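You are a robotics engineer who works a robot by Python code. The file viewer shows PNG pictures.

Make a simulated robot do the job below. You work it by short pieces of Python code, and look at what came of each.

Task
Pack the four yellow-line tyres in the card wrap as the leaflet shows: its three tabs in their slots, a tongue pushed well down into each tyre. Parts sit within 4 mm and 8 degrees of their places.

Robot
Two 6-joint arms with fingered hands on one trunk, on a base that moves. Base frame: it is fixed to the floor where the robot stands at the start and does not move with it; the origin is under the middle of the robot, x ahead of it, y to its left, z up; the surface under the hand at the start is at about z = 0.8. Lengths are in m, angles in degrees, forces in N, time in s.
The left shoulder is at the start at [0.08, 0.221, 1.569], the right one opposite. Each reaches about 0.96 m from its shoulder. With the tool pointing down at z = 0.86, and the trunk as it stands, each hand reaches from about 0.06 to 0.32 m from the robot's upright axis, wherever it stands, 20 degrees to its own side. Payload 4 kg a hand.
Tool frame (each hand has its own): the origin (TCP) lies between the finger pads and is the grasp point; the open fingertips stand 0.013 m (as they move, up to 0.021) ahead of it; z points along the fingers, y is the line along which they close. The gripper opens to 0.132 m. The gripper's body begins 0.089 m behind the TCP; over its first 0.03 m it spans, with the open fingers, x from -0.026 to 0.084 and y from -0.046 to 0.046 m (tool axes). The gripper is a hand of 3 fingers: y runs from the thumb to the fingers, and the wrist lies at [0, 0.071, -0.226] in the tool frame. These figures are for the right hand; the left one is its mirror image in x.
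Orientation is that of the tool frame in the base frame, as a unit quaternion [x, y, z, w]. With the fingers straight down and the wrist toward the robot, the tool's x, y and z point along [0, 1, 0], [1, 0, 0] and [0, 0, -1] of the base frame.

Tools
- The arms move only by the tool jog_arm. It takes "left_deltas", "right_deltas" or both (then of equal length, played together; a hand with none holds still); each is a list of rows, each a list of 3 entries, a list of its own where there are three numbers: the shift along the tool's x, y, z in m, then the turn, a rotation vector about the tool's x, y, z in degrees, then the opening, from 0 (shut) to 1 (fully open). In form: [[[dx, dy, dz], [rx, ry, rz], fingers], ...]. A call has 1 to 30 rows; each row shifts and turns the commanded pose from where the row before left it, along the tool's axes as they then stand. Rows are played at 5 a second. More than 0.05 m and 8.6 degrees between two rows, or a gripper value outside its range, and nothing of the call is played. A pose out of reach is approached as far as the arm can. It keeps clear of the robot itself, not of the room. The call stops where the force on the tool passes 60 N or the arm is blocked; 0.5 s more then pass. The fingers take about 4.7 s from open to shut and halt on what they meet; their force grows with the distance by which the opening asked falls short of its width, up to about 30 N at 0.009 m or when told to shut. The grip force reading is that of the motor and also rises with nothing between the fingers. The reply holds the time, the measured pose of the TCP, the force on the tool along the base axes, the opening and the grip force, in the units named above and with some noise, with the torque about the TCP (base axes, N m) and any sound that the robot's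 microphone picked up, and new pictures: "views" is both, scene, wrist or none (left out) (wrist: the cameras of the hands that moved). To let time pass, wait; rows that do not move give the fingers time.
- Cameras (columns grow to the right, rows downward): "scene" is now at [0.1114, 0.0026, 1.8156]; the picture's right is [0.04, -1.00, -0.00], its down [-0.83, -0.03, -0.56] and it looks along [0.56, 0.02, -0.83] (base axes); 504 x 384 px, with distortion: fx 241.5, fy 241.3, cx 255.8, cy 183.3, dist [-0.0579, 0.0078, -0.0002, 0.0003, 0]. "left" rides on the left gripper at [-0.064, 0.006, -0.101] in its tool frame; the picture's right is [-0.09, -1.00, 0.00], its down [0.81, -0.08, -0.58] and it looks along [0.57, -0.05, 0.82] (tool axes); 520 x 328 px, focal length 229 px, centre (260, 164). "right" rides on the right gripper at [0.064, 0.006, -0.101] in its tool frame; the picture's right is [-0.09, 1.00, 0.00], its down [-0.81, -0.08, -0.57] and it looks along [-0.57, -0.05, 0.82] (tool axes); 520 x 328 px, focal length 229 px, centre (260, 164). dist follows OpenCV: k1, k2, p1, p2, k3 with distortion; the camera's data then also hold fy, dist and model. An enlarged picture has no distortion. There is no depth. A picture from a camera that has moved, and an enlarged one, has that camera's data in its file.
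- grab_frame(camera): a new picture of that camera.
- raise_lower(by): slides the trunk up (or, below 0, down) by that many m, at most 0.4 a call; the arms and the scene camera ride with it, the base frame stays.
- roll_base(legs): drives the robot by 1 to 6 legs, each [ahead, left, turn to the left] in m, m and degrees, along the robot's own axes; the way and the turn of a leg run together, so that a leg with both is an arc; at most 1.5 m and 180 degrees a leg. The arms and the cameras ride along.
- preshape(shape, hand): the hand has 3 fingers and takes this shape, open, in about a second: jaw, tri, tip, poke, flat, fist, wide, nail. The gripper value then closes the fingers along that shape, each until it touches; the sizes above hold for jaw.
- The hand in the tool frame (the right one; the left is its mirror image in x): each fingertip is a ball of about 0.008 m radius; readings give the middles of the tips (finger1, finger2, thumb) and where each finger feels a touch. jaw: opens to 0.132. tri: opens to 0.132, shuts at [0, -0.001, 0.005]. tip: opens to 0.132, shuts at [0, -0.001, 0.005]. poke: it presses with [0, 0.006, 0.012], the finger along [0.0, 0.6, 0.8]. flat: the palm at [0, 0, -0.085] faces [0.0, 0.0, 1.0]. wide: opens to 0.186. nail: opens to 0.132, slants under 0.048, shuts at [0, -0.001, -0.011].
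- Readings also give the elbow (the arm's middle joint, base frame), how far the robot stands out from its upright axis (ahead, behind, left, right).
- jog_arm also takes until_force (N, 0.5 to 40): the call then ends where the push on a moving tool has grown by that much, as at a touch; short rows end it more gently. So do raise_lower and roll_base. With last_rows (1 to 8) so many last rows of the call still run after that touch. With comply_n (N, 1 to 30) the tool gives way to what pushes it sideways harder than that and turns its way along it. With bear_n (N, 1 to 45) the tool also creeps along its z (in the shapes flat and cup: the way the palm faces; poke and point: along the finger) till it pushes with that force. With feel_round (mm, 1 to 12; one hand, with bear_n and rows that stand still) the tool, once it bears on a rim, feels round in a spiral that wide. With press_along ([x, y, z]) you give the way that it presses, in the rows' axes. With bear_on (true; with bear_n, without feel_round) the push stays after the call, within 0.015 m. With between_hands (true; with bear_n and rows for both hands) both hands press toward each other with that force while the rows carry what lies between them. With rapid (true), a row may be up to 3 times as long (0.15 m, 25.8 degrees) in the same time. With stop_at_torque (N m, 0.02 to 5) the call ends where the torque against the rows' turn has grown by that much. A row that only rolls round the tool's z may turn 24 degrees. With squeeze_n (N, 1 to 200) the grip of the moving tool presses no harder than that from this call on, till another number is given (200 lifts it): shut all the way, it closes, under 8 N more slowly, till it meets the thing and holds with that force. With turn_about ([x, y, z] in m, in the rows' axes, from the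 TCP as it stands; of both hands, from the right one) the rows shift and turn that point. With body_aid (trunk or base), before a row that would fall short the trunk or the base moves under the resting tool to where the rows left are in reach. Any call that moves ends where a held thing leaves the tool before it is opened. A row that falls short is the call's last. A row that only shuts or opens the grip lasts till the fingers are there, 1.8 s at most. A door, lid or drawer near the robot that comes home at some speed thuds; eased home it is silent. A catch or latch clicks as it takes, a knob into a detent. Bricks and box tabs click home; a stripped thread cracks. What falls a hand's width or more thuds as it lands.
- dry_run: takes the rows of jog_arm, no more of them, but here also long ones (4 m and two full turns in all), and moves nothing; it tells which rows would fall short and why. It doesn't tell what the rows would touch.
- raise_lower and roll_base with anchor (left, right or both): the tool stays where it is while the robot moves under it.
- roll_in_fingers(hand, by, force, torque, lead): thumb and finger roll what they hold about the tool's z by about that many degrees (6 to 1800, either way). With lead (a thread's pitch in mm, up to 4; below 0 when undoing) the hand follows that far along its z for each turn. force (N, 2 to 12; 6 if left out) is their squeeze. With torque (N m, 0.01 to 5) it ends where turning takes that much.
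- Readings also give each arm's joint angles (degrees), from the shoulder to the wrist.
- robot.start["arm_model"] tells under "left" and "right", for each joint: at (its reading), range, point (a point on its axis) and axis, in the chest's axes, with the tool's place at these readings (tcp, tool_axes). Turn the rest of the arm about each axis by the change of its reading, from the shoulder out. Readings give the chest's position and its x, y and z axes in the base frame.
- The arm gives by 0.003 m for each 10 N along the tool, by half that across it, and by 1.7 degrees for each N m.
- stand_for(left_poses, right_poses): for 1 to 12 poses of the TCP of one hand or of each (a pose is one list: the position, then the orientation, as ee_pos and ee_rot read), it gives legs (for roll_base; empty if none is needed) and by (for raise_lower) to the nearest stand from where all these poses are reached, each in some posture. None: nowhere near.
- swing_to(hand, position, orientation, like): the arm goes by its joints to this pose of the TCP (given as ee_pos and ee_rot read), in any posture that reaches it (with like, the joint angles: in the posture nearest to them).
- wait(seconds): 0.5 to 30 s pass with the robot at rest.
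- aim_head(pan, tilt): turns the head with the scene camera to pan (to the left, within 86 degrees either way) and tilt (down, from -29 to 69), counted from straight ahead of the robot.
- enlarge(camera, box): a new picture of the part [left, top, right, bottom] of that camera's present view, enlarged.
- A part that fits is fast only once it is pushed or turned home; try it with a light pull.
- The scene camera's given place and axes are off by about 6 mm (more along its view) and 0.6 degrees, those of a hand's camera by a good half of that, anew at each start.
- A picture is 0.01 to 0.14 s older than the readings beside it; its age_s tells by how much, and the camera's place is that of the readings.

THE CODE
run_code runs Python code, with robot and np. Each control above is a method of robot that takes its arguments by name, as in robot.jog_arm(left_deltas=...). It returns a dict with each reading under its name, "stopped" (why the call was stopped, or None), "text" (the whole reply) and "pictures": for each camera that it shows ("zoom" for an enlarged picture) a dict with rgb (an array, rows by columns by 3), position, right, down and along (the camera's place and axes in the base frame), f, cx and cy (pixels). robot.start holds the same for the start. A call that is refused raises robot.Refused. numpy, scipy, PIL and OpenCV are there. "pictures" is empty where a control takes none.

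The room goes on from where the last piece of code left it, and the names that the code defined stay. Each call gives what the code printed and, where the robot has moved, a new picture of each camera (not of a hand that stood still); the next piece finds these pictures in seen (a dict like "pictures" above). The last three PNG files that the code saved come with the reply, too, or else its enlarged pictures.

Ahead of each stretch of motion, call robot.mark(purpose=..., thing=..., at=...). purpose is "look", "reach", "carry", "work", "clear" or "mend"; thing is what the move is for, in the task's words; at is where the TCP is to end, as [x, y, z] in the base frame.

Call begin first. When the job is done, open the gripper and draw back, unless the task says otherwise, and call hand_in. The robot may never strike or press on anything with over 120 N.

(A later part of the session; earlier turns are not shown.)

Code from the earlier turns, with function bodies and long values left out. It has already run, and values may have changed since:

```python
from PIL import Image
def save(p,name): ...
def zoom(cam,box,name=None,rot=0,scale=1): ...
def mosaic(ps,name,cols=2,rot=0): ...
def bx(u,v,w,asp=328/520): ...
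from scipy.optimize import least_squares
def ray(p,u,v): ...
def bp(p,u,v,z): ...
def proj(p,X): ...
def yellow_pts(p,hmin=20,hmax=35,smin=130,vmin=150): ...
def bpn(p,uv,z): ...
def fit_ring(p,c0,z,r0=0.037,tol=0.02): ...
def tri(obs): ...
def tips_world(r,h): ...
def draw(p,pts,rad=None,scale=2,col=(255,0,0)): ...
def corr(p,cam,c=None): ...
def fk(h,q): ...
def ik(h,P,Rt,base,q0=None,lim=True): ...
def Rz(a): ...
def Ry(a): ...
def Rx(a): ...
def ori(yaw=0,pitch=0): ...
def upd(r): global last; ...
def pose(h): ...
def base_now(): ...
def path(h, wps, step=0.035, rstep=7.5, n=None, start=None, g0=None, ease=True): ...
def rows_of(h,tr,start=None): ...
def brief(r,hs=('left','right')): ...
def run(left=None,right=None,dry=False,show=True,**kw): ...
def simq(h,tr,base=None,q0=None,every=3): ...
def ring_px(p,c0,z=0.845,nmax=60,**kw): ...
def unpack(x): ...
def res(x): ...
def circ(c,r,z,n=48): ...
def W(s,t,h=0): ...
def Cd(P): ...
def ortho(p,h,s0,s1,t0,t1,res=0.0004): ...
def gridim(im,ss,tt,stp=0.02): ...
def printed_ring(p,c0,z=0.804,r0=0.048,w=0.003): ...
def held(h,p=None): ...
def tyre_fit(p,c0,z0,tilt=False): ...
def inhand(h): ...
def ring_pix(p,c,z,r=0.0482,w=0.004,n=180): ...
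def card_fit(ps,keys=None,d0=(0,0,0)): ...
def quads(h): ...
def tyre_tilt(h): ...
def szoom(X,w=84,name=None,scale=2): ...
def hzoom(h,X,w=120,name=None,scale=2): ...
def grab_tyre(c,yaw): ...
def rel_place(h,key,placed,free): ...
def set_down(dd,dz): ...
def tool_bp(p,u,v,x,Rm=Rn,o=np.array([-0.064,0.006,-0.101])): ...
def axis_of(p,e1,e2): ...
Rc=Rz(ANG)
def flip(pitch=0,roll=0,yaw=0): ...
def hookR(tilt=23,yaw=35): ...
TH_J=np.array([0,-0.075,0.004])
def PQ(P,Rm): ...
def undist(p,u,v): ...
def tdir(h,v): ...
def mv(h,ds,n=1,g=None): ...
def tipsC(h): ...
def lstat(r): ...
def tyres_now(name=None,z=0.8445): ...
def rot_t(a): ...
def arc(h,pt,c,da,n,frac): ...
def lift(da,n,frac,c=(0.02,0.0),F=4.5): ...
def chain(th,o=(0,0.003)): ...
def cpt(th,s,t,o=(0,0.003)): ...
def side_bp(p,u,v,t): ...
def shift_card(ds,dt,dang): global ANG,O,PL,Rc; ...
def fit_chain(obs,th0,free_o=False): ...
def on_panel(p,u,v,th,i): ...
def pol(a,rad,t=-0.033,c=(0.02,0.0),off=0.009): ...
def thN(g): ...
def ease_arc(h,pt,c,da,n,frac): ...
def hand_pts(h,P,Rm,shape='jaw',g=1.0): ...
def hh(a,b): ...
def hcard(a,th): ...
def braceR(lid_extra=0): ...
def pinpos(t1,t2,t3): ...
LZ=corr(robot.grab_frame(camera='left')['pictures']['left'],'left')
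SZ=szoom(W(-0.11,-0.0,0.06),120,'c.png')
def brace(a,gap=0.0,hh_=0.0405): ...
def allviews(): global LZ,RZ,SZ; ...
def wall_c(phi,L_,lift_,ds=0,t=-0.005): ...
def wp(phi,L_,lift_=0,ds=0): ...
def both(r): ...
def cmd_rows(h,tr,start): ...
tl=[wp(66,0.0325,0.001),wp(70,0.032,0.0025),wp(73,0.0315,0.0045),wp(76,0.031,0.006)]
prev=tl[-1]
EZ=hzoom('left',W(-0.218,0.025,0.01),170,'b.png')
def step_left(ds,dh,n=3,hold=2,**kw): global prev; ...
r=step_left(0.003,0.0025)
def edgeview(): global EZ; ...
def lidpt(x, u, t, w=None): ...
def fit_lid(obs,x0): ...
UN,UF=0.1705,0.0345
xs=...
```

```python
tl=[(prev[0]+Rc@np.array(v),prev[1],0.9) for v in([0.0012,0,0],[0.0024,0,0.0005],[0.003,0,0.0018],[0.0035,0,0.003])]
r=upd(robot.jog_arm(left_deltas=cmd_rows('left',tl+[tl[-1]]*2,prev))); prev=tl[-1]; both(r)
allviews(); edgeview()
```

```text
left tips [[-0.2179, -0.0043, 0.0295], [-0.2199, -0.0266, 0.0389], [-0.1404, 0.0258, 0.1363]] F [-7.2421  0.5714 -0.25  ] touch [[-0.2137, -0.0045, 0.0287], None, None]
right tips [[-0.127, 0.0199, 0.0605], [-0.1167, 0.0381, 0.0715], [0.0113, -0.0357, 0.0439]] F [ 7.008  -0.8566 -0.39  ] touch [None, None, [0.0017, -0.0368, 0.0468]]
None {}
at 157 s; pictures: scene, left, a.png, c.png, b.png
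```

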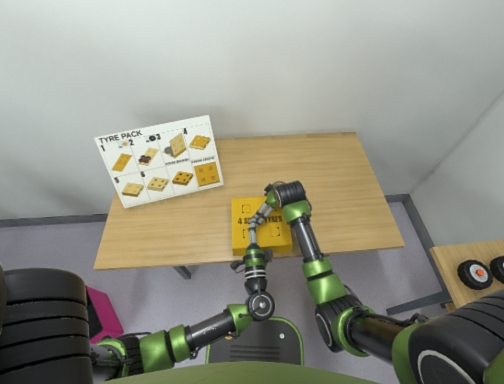

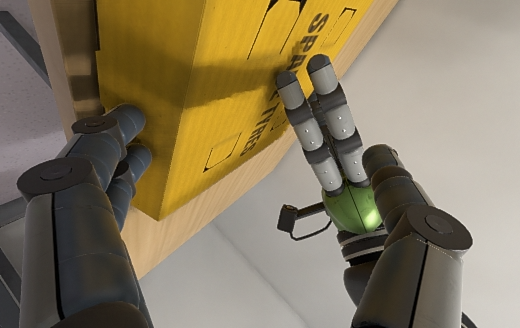

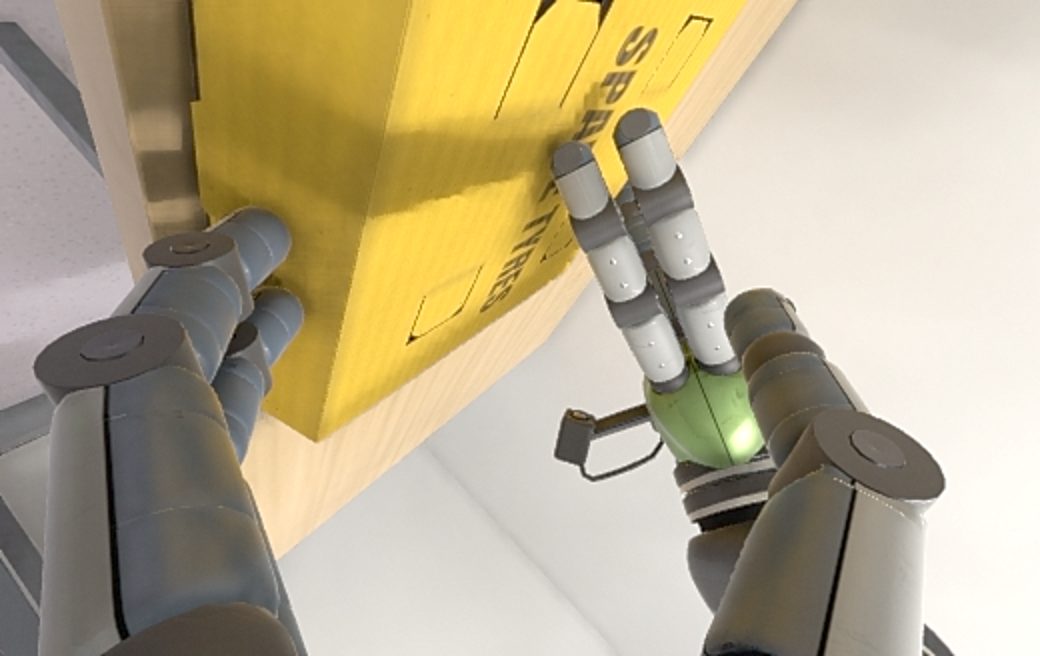

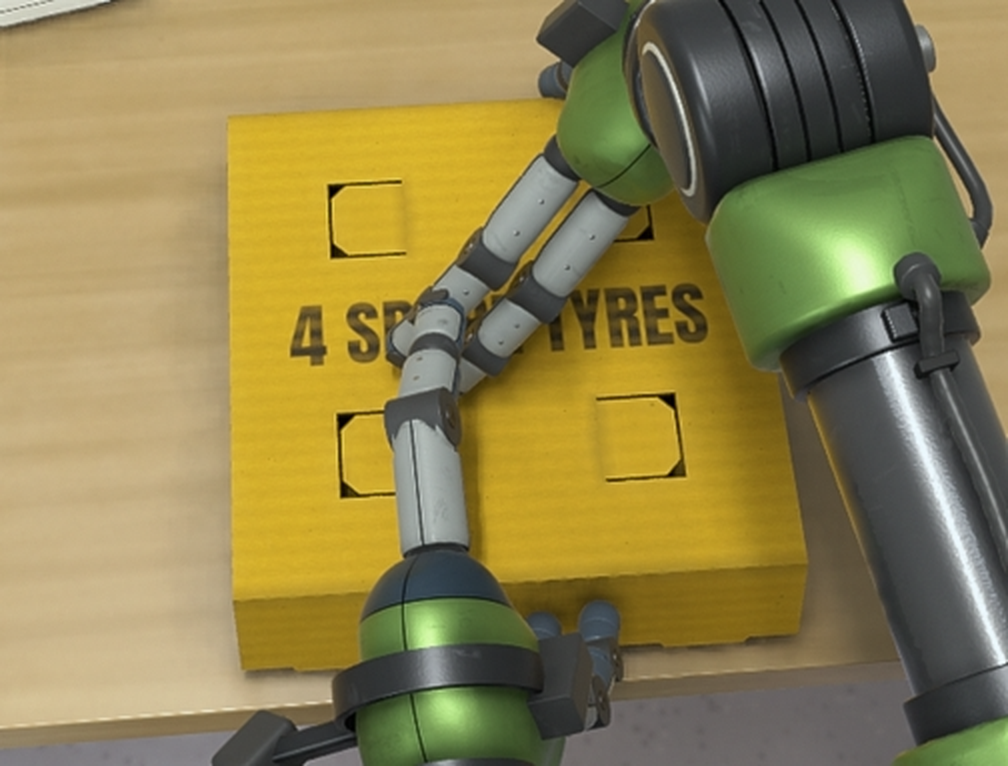

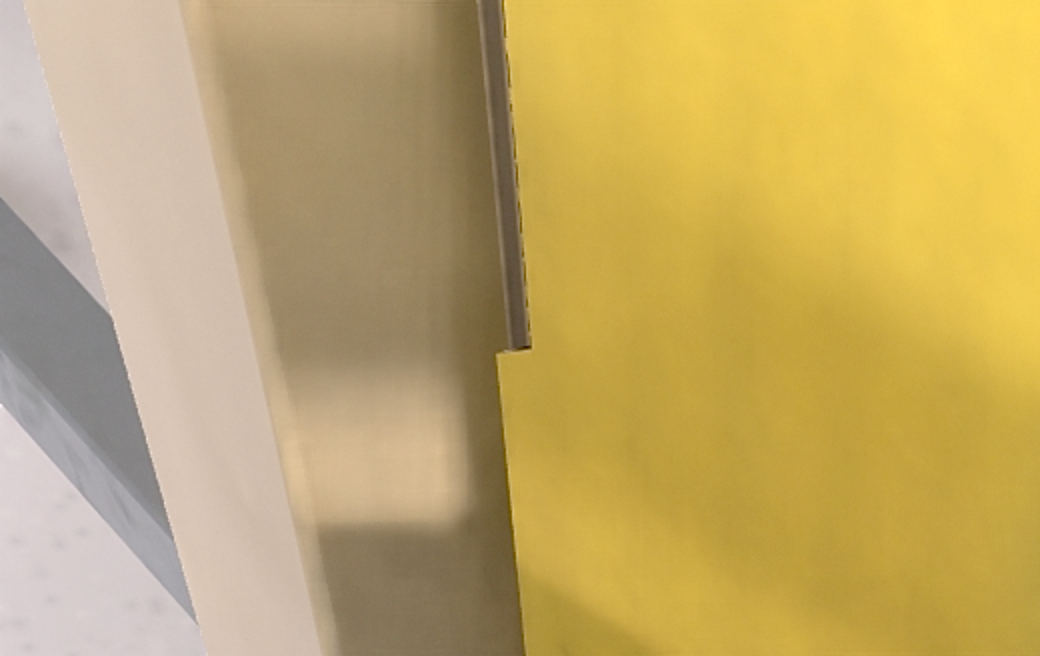

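```python
xs=fit_lid([(LZ,(UN,-0.0647),(406,345)),(LZ,(UN,0.0345),(495,118)),(LZ,(0.2065,-0.1055),(315,442)),(EZ,(0,0.015,0.0465),(496,352)),(EZ,(0,0.017,0.0436),(532,349)),(SZ,(-0.0015,0.1055),(228,115)),(SZ,(0,0.1055,0.0436),(242,669)),(SZ,(0,-0.1055,0.0436),(799,633)),(SZ,(UN,-0.0647),(685,477)),(SZ,(UN,0.0647),(340,498)),(SZ,(UF,0.0647),(328,184))],xs)
print('tab tip',side_bp(EZ,496/2,352/2,0.017),'floor edge bottom',Cd(bp(EZ,504/2,320/2,0.8005)),Cd(bp(EZ,476/2,0,0.8005)),'top',Cd(bp(EZ,524/2,320/2,0.8035)),'table edge',Cd(bp(EZ,117/2,330/2,0.8005)))
p=hzoom('left',W(-0.217,0.022,0.003),50); Image.fromarray(np.clip((p['rgb']/255.)**0.6*310,0,255).astype(np.uint8)).resize((1040,656),Image.BICUBIC).save('b.png')
szoom(W(-0.21,0.08,0.01),30,'c.png')
```

```text
fit [ 0.0028 -0.0001 -0.7664  1.1727 74.4093] rms mm 0.35 tab tip [-0.2181  0.0016  0.0063] hinge [-0.2042  0.0014  0.0522]
tab tip [-0.2183  0.017   0.0071] floor edge bottom [-0.2142  0.0146  0.    ] [-0.2139  0.0347  0.    ] top [-0.2144  0.0164  0.003 ] table edge [-0.2355  0.0154  0.    ]
at 157 s; pictures: b.png, c.png
```

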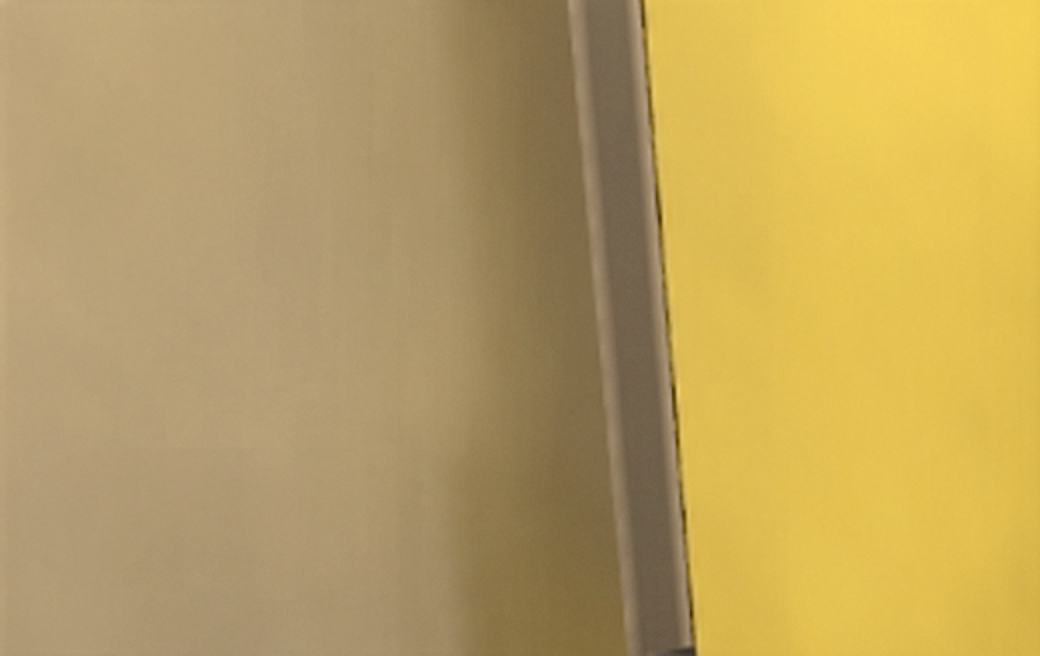

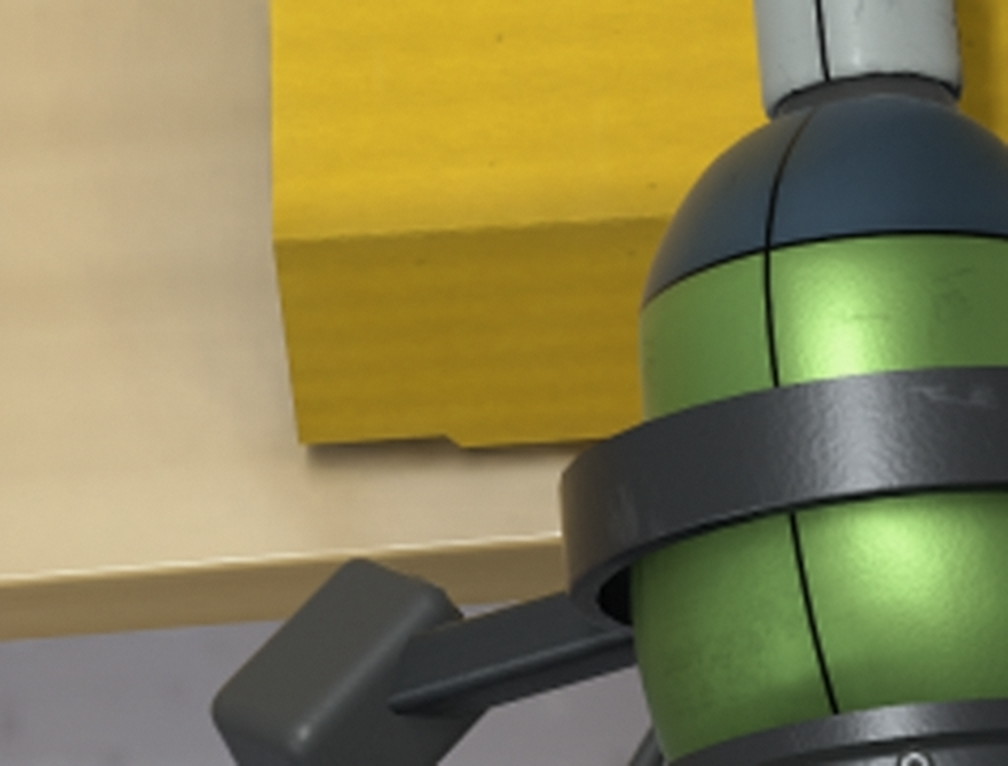

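```python
r=step_left(0.0056,0.0008,n=5)
allviews(); edgeview()
```

```text
left tips [[-0.2136, -0.0036, 0.0307], [-0.2156, -0.0258, 0.04], [-0.1364, 0.0267, 0.1376]] F [-6.8855  1.1344 -0.17  ] touch [[-0.2079, -0.0045, 0.0312], [-0.2086, -0.0258, 0.0394], None]
right tips [[-0.1272, 0.0202, 0.0604], [-0.117, 0.0384, 0.0714], [0.0105, -0.0352, 0.0434]] F [ 6.6409 -0.9854  0.14  ] touch [None, None, [0.0025, -0.0361, 0.0462]]
None {}
at 159 s; pictures: scene, left, a.png, c.png, b.png
```

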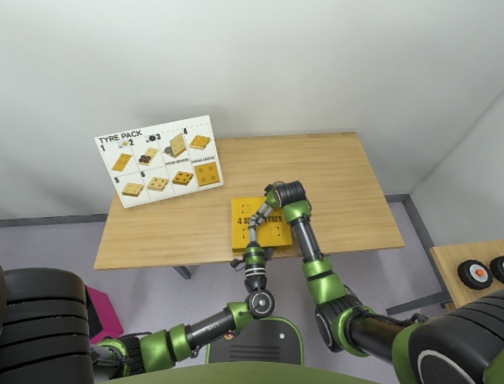

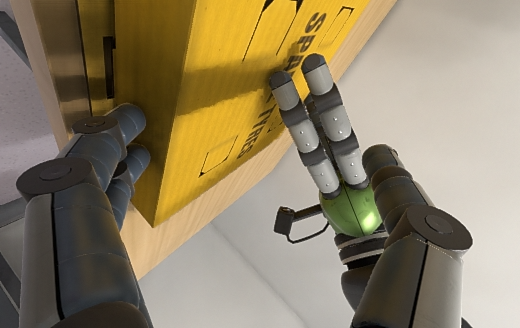

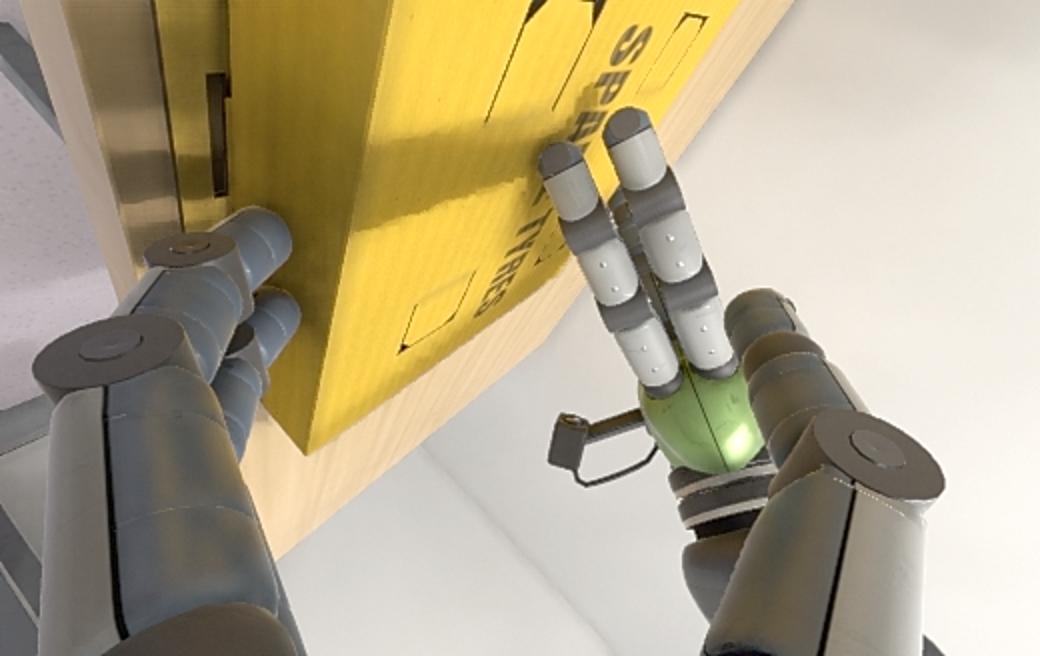

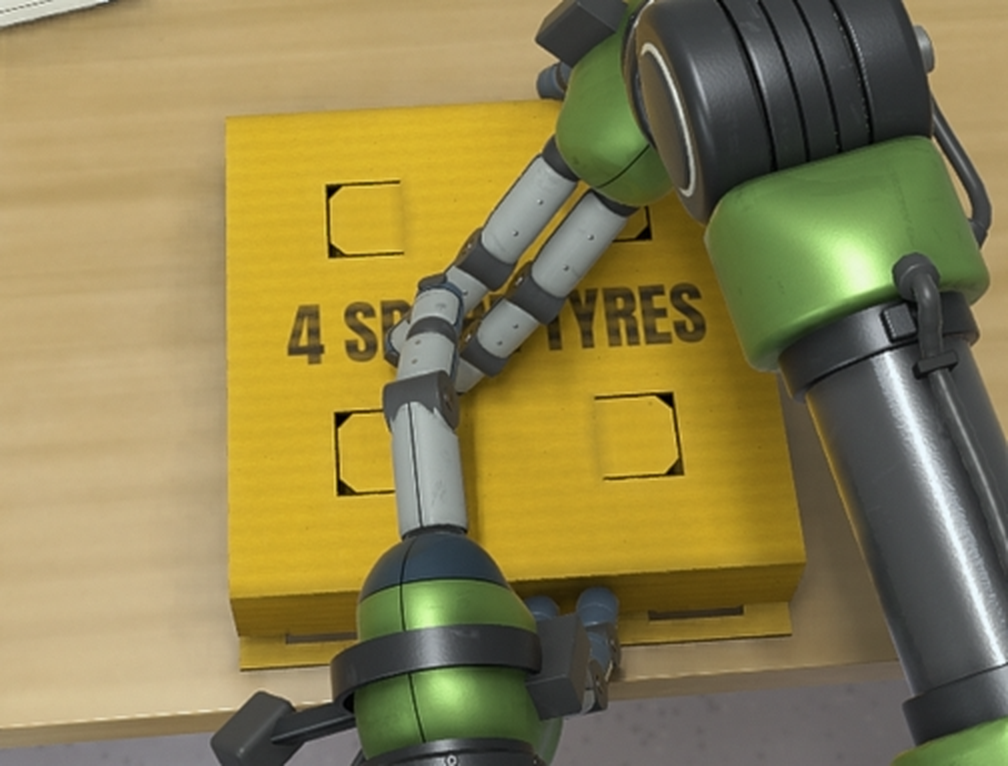

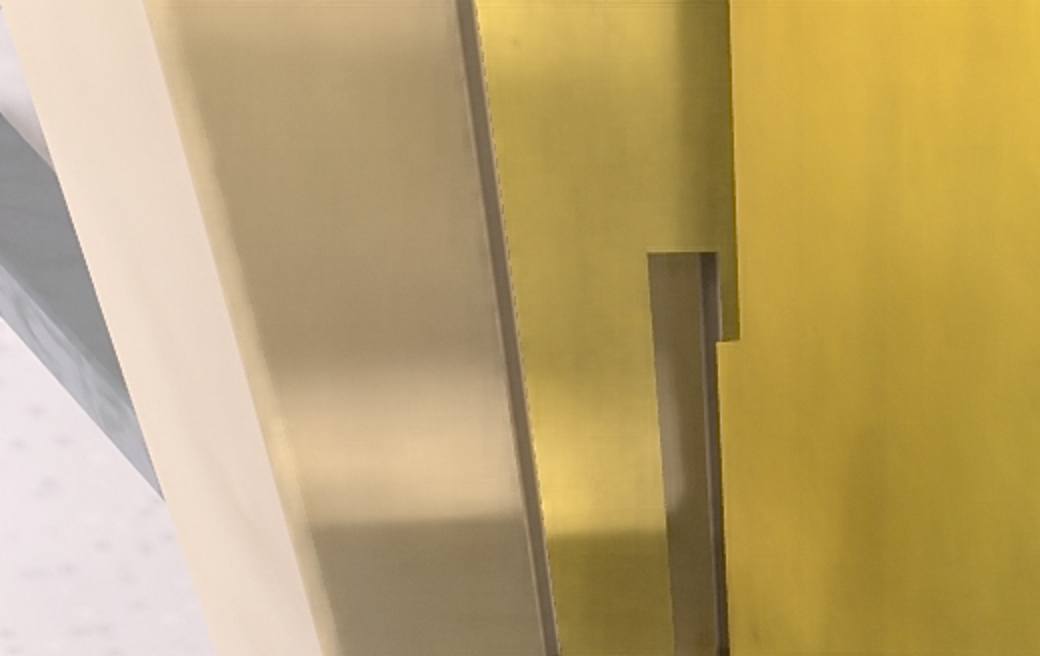

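```python
xs=fit_lid([(LZ,(UN,-0.0647),(398,355)),(LZ,(UN,0.0345),(485,122)),(LZ,(0.207,-0.1055),(306,456)),(EZ,(0,0.015,0.0465),(716,342)),(EZ,(0,0.017,0.0436),(740,340)),(SZ,(-0.0015,0.1055),(226,116)),(SZ,(0,0.1055,0.0436),(238,637)),(SZ,(0,-0.1055,0.0436),(793,601)),(SZ,(UN,-0.0647),(683,475)),(SZ,(UN,0.0647),(337,496)),(SZ,(UF,0.0647),(326,184))],xs)
print('slot',Cd(bp(EZ,647/2,253/2,0.8035)),Cd(bp(EZ,718/2,253/2,0.8035)))
robot.mark(purpose='work',thing='press the three tabs into their slots',at=list(prev[0]+[0,0,-0.007]))
tl=[(prev[0]+Rc@np.array(v),prev[1],0.9) for v in([-0.0005,0,-0.001],[-0.0008,0,-0.002],[-0.0008,0,-0.0035],[-0.0008,0,-0.005])]
r=upd(robot.jog_arm(left_deltas=cmd_rows('left',tl+[tl[-1]]*2,prev))); prev=tl[-1]; both(r); print(r['text'][-300:])
allviews(); edgeview()
```

```text
fit [ 0.002   0.0008 -0.8059  2.2884 90.8277] rms mm 0.3 tab tip [-0.2057  0.0023  0.0082] hinge [-0.2048  0.0023  0.0562]
slot [-0.2068  0.0205  0.003 ] [-0.2022  0.0203  0.003 ]
left tips [[-0.2135, -0.0038, 0.0267], [-0.2151, -0.0263, 0.0349], [-0.1362, 0.0261, 0.1327]] F [-6.2342  0.4957 -0.6   ] touch [[-0.2074, -0.0047, 0.0263], [-0.2078, -0.0262, 0.0351], None]
right tips [[-0.1273, 0.02, 0.0605], [-0.117, 0.0382, 0.0715], [0.0105, -0.0354, 0.0435]] F [ 5.7131 -0.7378 -0.11  ] touch [None, None, [0.0011, -0.0368, 0.0474]]
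None {}
s z of: [150.0, -360.0]
trunk travel left (down, up): [-0.667, 0.173]
robot x, y, heading: [0.1938, 0.0003, -0.1]
stands out: [0.633, 0.29, 0.363, 0.312]
chest position: [0.1949, 0.0009, 1.4155]
chest axes: [[1.0, -0.0012, -0.0015], [0.0012, 1.0, 0.0], [0.0015, 0.0, 1.0]]
head pan, tilt: [2.2, 55.8]
at 160 s; pictures: scene, left, a.png, c.png, b.png
```

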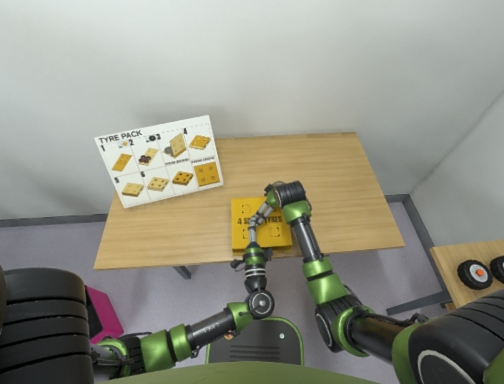

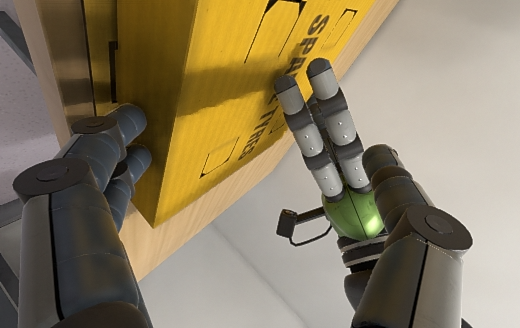

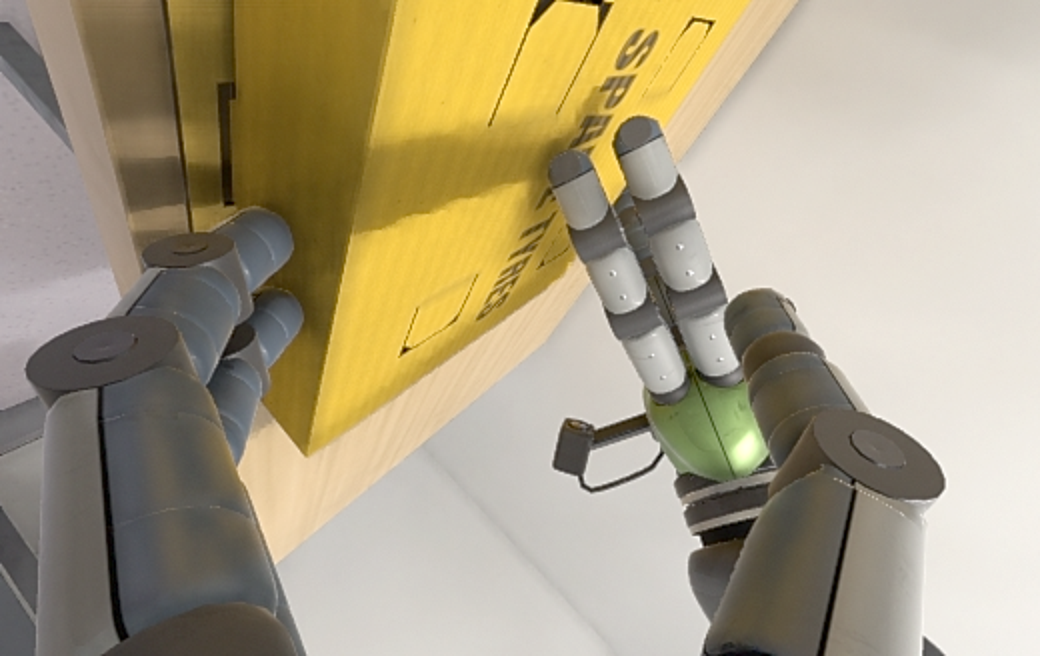

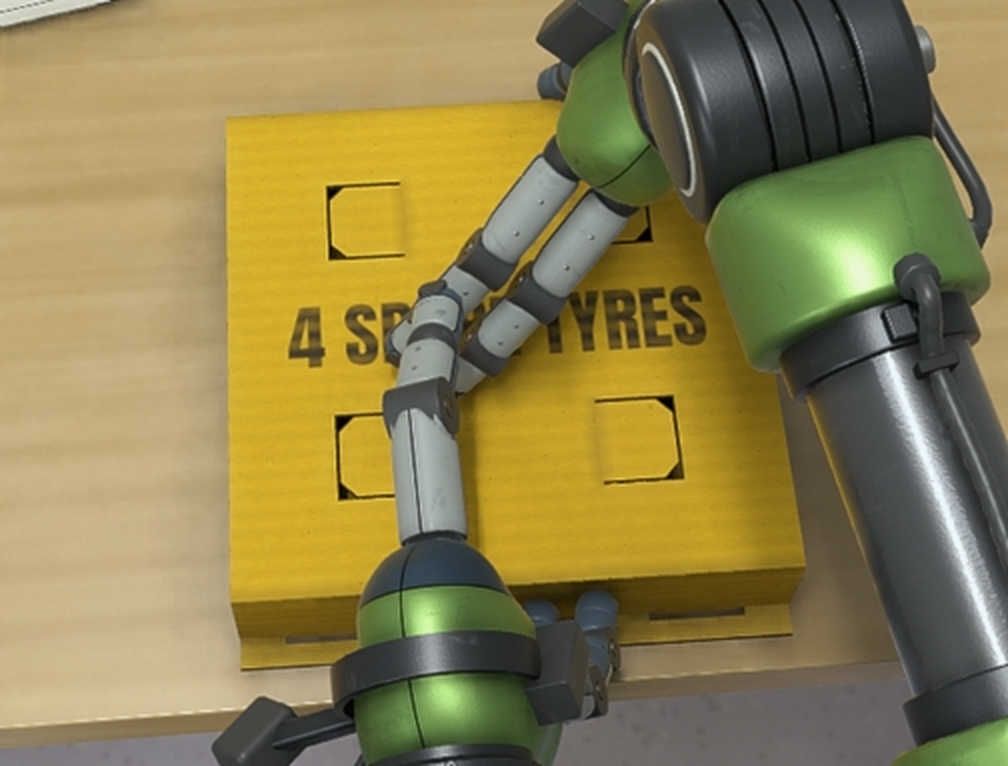

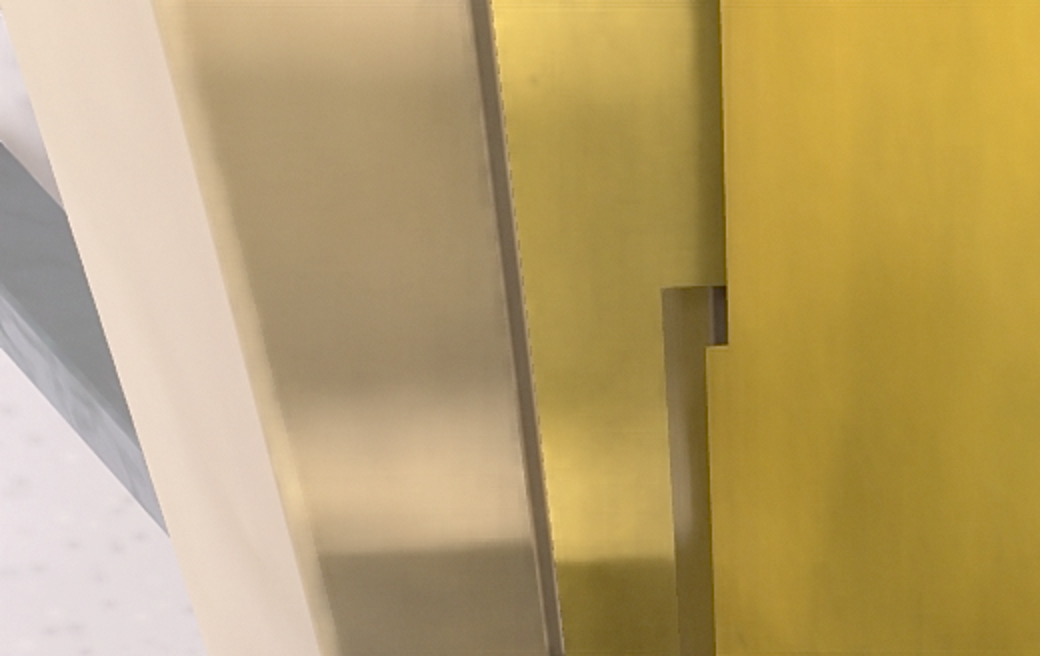

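```python
tl=[(prev[0]+Rc@np.array(v),prev[1],0.9) for v in([-0.0006,0,-0.0002],[-0.0010,0,-0.0008],[-0.0011,0,-0.002],[-0.0011,0,-0.0035])]
r=upd(robot.jog_arm(left_deltas=cmd_rows('left',tl+[tl[-1]]*2,prev))); prev=tl[-1]; both(r); print([l for l in r['text'].split('\n') if ':' not in l or 'ound' in l or 'lick' in l])
allviews(); edgeview()
```

```text
left tips [[-0.2128, -0.0027, 0.0221], [-0.2142, -0.025, 0.0315], [-0.1354, 0.0275, 0.1295]] F [-5.5096 -0.0305  0.41  ] touch [[-0.2069, -0.0032, 0.0231], [-0.2078, -0.0262, 0.0311], None]
right tips [[-0.1275, 0.02, 0.0604], [-0.1172, 0.0382, 0.0715], [0.0103, -0.0353, 0.0432]] F [ 5.8758 -0.6357  0.34  ] touch [None, None, [0.0022, -0.0373, 0.0467]]
None {'heard': 'click, click, click'}
['heard: click, click, click']
at 162 s; pictures: scene, left, a.png, c.png, b.png
```

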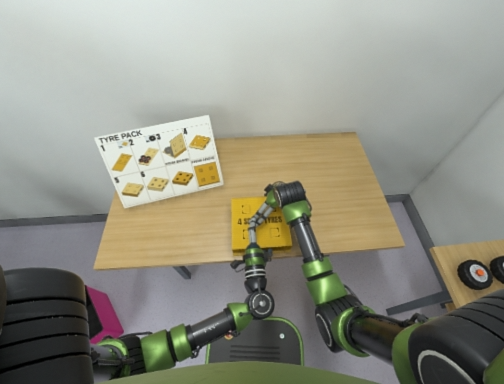

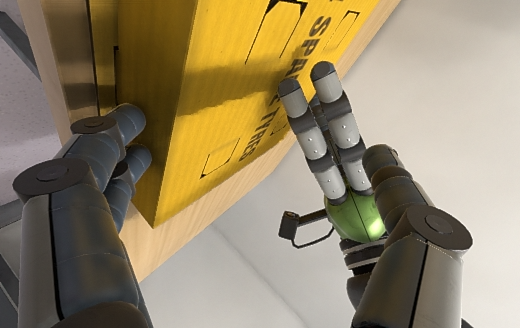

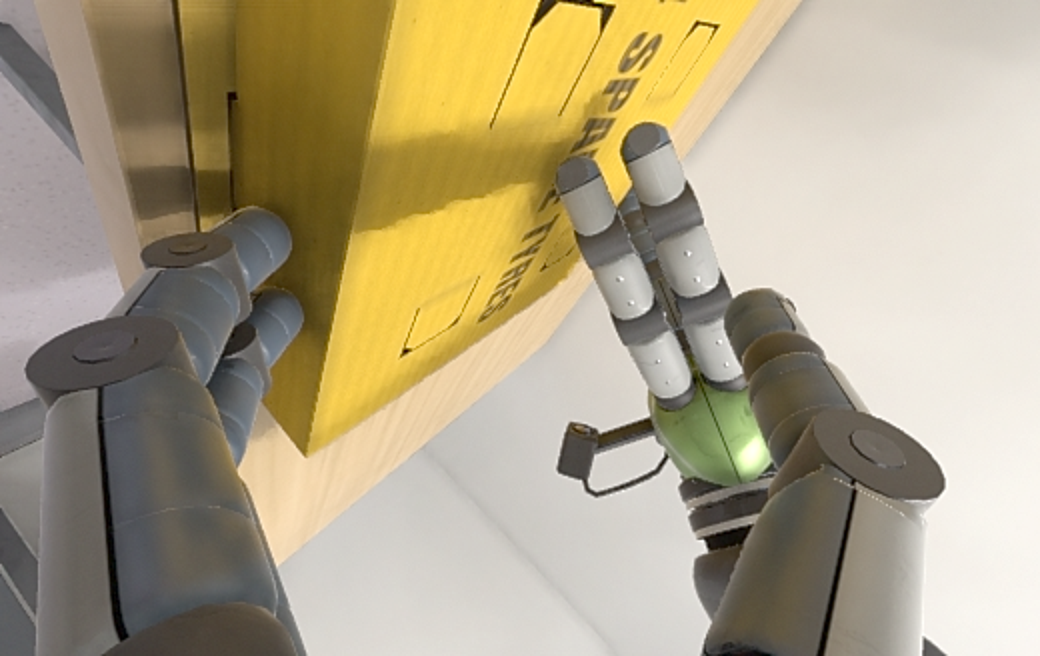

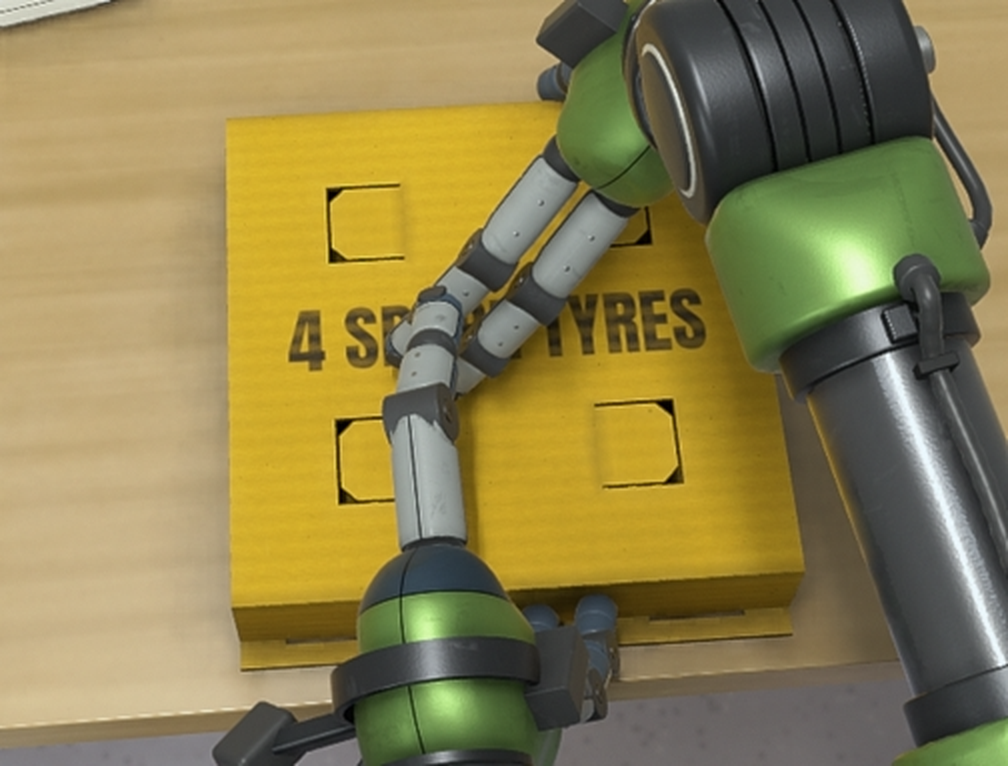

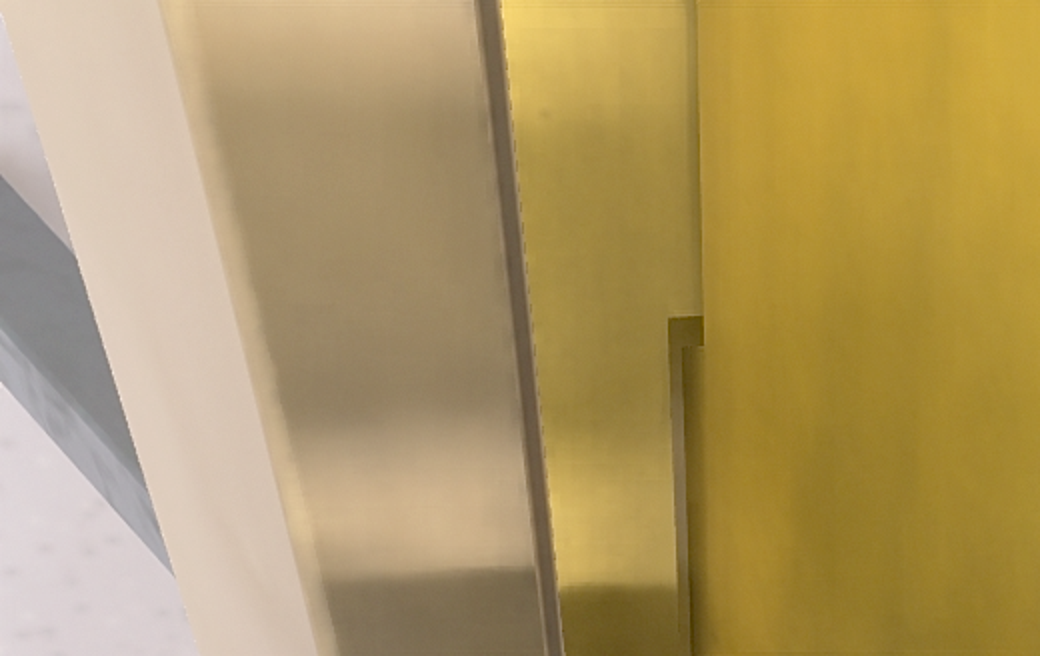

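```python
r=step_left(0,-0.002,n=2,hold=2); edgeview(); A1=Image.open('b.png').copy()
r=step_left(0,0.0038,n=3,hold=2); edgeview(); A1.save('a.png'); szoom(W(-0.2,0,0.02),75,'c.png')
```

```text
left tips [[-0.2152, -0.0034, 0.021], [-0.2157, -0.0256, 0.0302], [-0.1378, 0.0282, 0.1283]] F [-4.9308  0.0136  1.24  ] touch [[-0.2089, -0.0038, 0.0224], [-0.209, -0.0244, 0.0314], None]
right tips [[-0.1277, 0.0215, 0.0611], [-0.1174, 0.0396, 0.0722], [0.01, -0.0341, 0.0439]] F [ 4.9556 -0.1473  0.05  ] touch [None, None, [0.0023, -0.0356, 0.0468]]
None {}
left tips [[-0.2149, -0.0032, 0.0248], [-0.2153, -0.0259, 0.0335], [-0.1378, 0.0274, 0.132]] F [-3.8951  0.5286 -0.58  ] touch [[-0.2077, -0.0046, 0.0253], [-0.2092, -0.0253, 0.0339], None]
right tips [[-0.1278, 0.0215, 0.0607], [-0.1175, 0.0396, 0.0718], [0.0099, -0.0341, 0.0435]] F [ 4.5095 -0.4383  0.56  ] touch [None, None, [0.0007, -0.0348, 0.0471]]
None {}
at 165 s; pictures: scene, b.png, a.png, c.png
```

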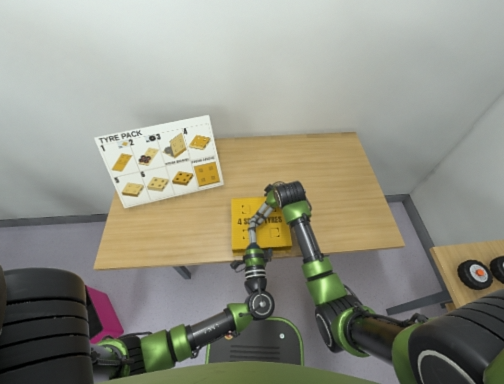

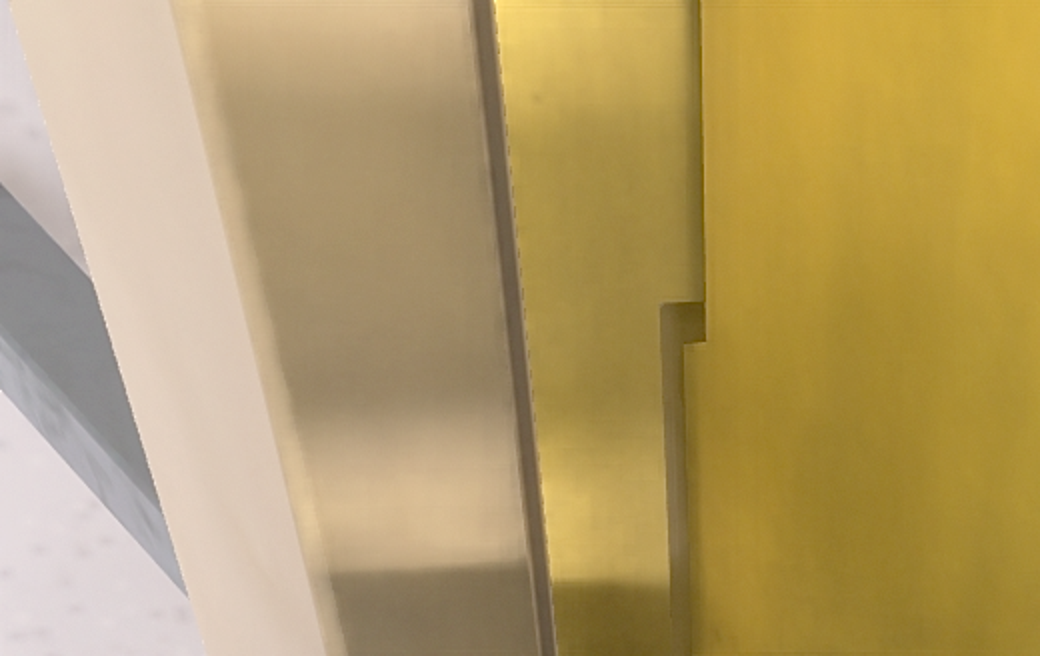

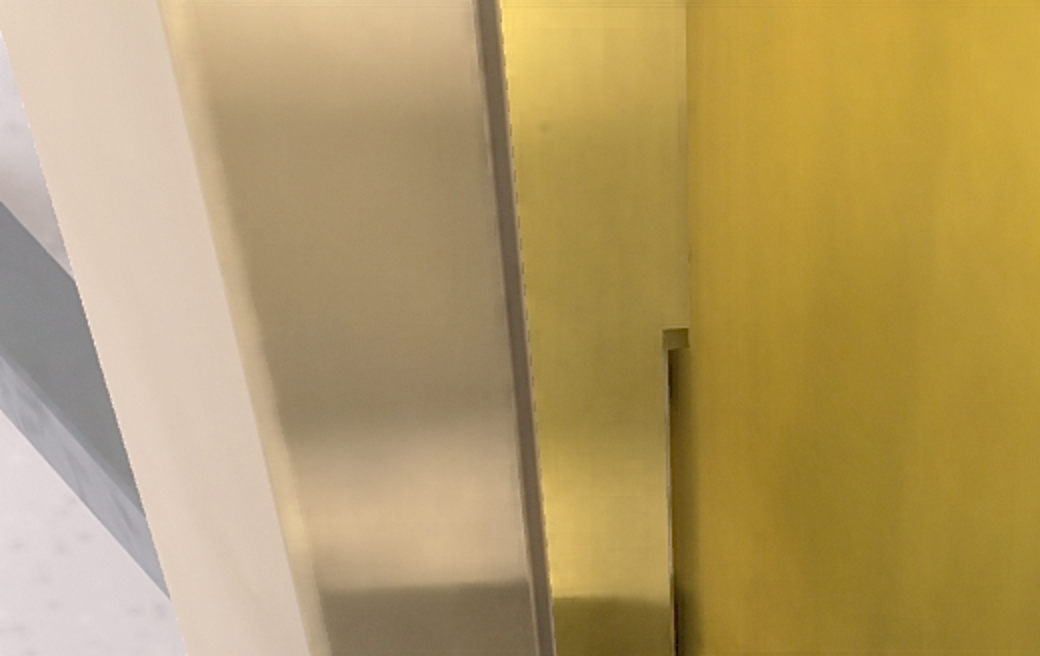

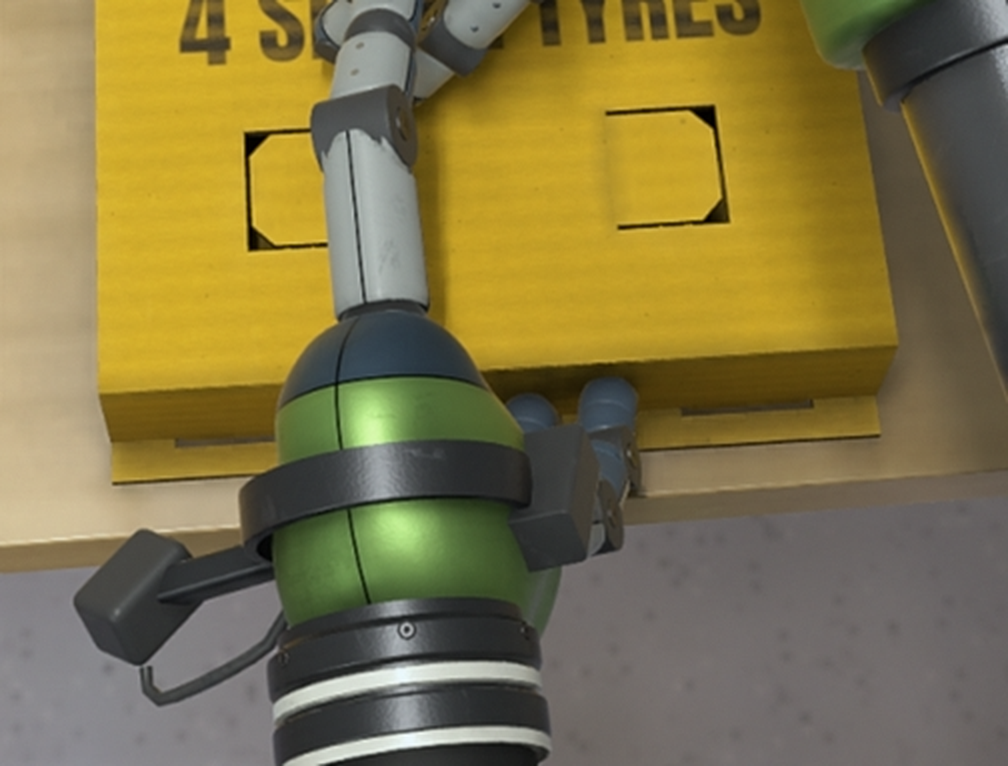

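```python
r=step_left(-0.0005,-0.004,n=3,hold=0)
P_,R_=pose('right'); tb=P_+R_@TH_J
tr=[(tb-rot_t(a)@R_@TH_J,rot_t(a)@R_,1.0) for a in np.linspace(0.6,3.9,6)]
r=run(right=tr+[tr[-1]]*2,until_force=6,show=False); both(r)
r=step_left(-0.006,0,n=5,hold=2)
allviews(); edgeview()
```

```text
left tips [[-0.2147, -0.0032, 0.022], [-0.2152, -0.0259, 0.0307], [-0.1375, 0.0273, 0.1292]] F [-5.0015  0.2734  1.1   ] touch [[-0.2082, -0.0041, 0.0222], [-0.2089, -0.025, 0.0319], None]
right tips [[-0.1281, 0.0214, 0.0609], [-0.1178, 0.0396, 0.072], [0.0096, -0.0341, 0.0437]] F [3.4463 0.2075 0.2   ] touch [None, None, [0.0002, -0.0354, 0.0479]]
None {}
left tips [[-0.2158, -0.0029, 0.0211], [-0.2153, -0.0259, 0.0308], [-0.1375, 0.0276, 0.1291]] F [-3.4267  0.5754  1.22  ] touch [None, [-0.2088, -0.0252, 0.0325], None]
right tips [[-0.1289, 0.0223, 0.0529], [-0.1177, 0.0402, 0.0649], [0.011, -0.0335, 0.0437]] F [ 3.5575 -1.0132  3.82  ] touch [[-0.1333, 0.0226, 0.0489], None, [0.0017, -0.0341, 0.0456]]
None {}
left tips [[-0.2189, -0.0039, 0.0195], [-0.219, -0.0269, 0.0282], [-0.1424, 0.0268, 0.1272]] F [ 0.0363 -0.0344 -0.11  ] touch None
right tips [[-0.1294, 0.0221, 0.0533], [-0.1183, 0.0401, 0.0651], [0.0107, -0.033, 0.0436]] F [ 2.1326 -0.5372  5.55  ] touch [[-0.1342, 0.0239, 0.0472], None, [0.0015, -0.0344, 0.0468]]
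None {}
at 169 s; pictures: scene, left, a.png, c.png, b.png
```

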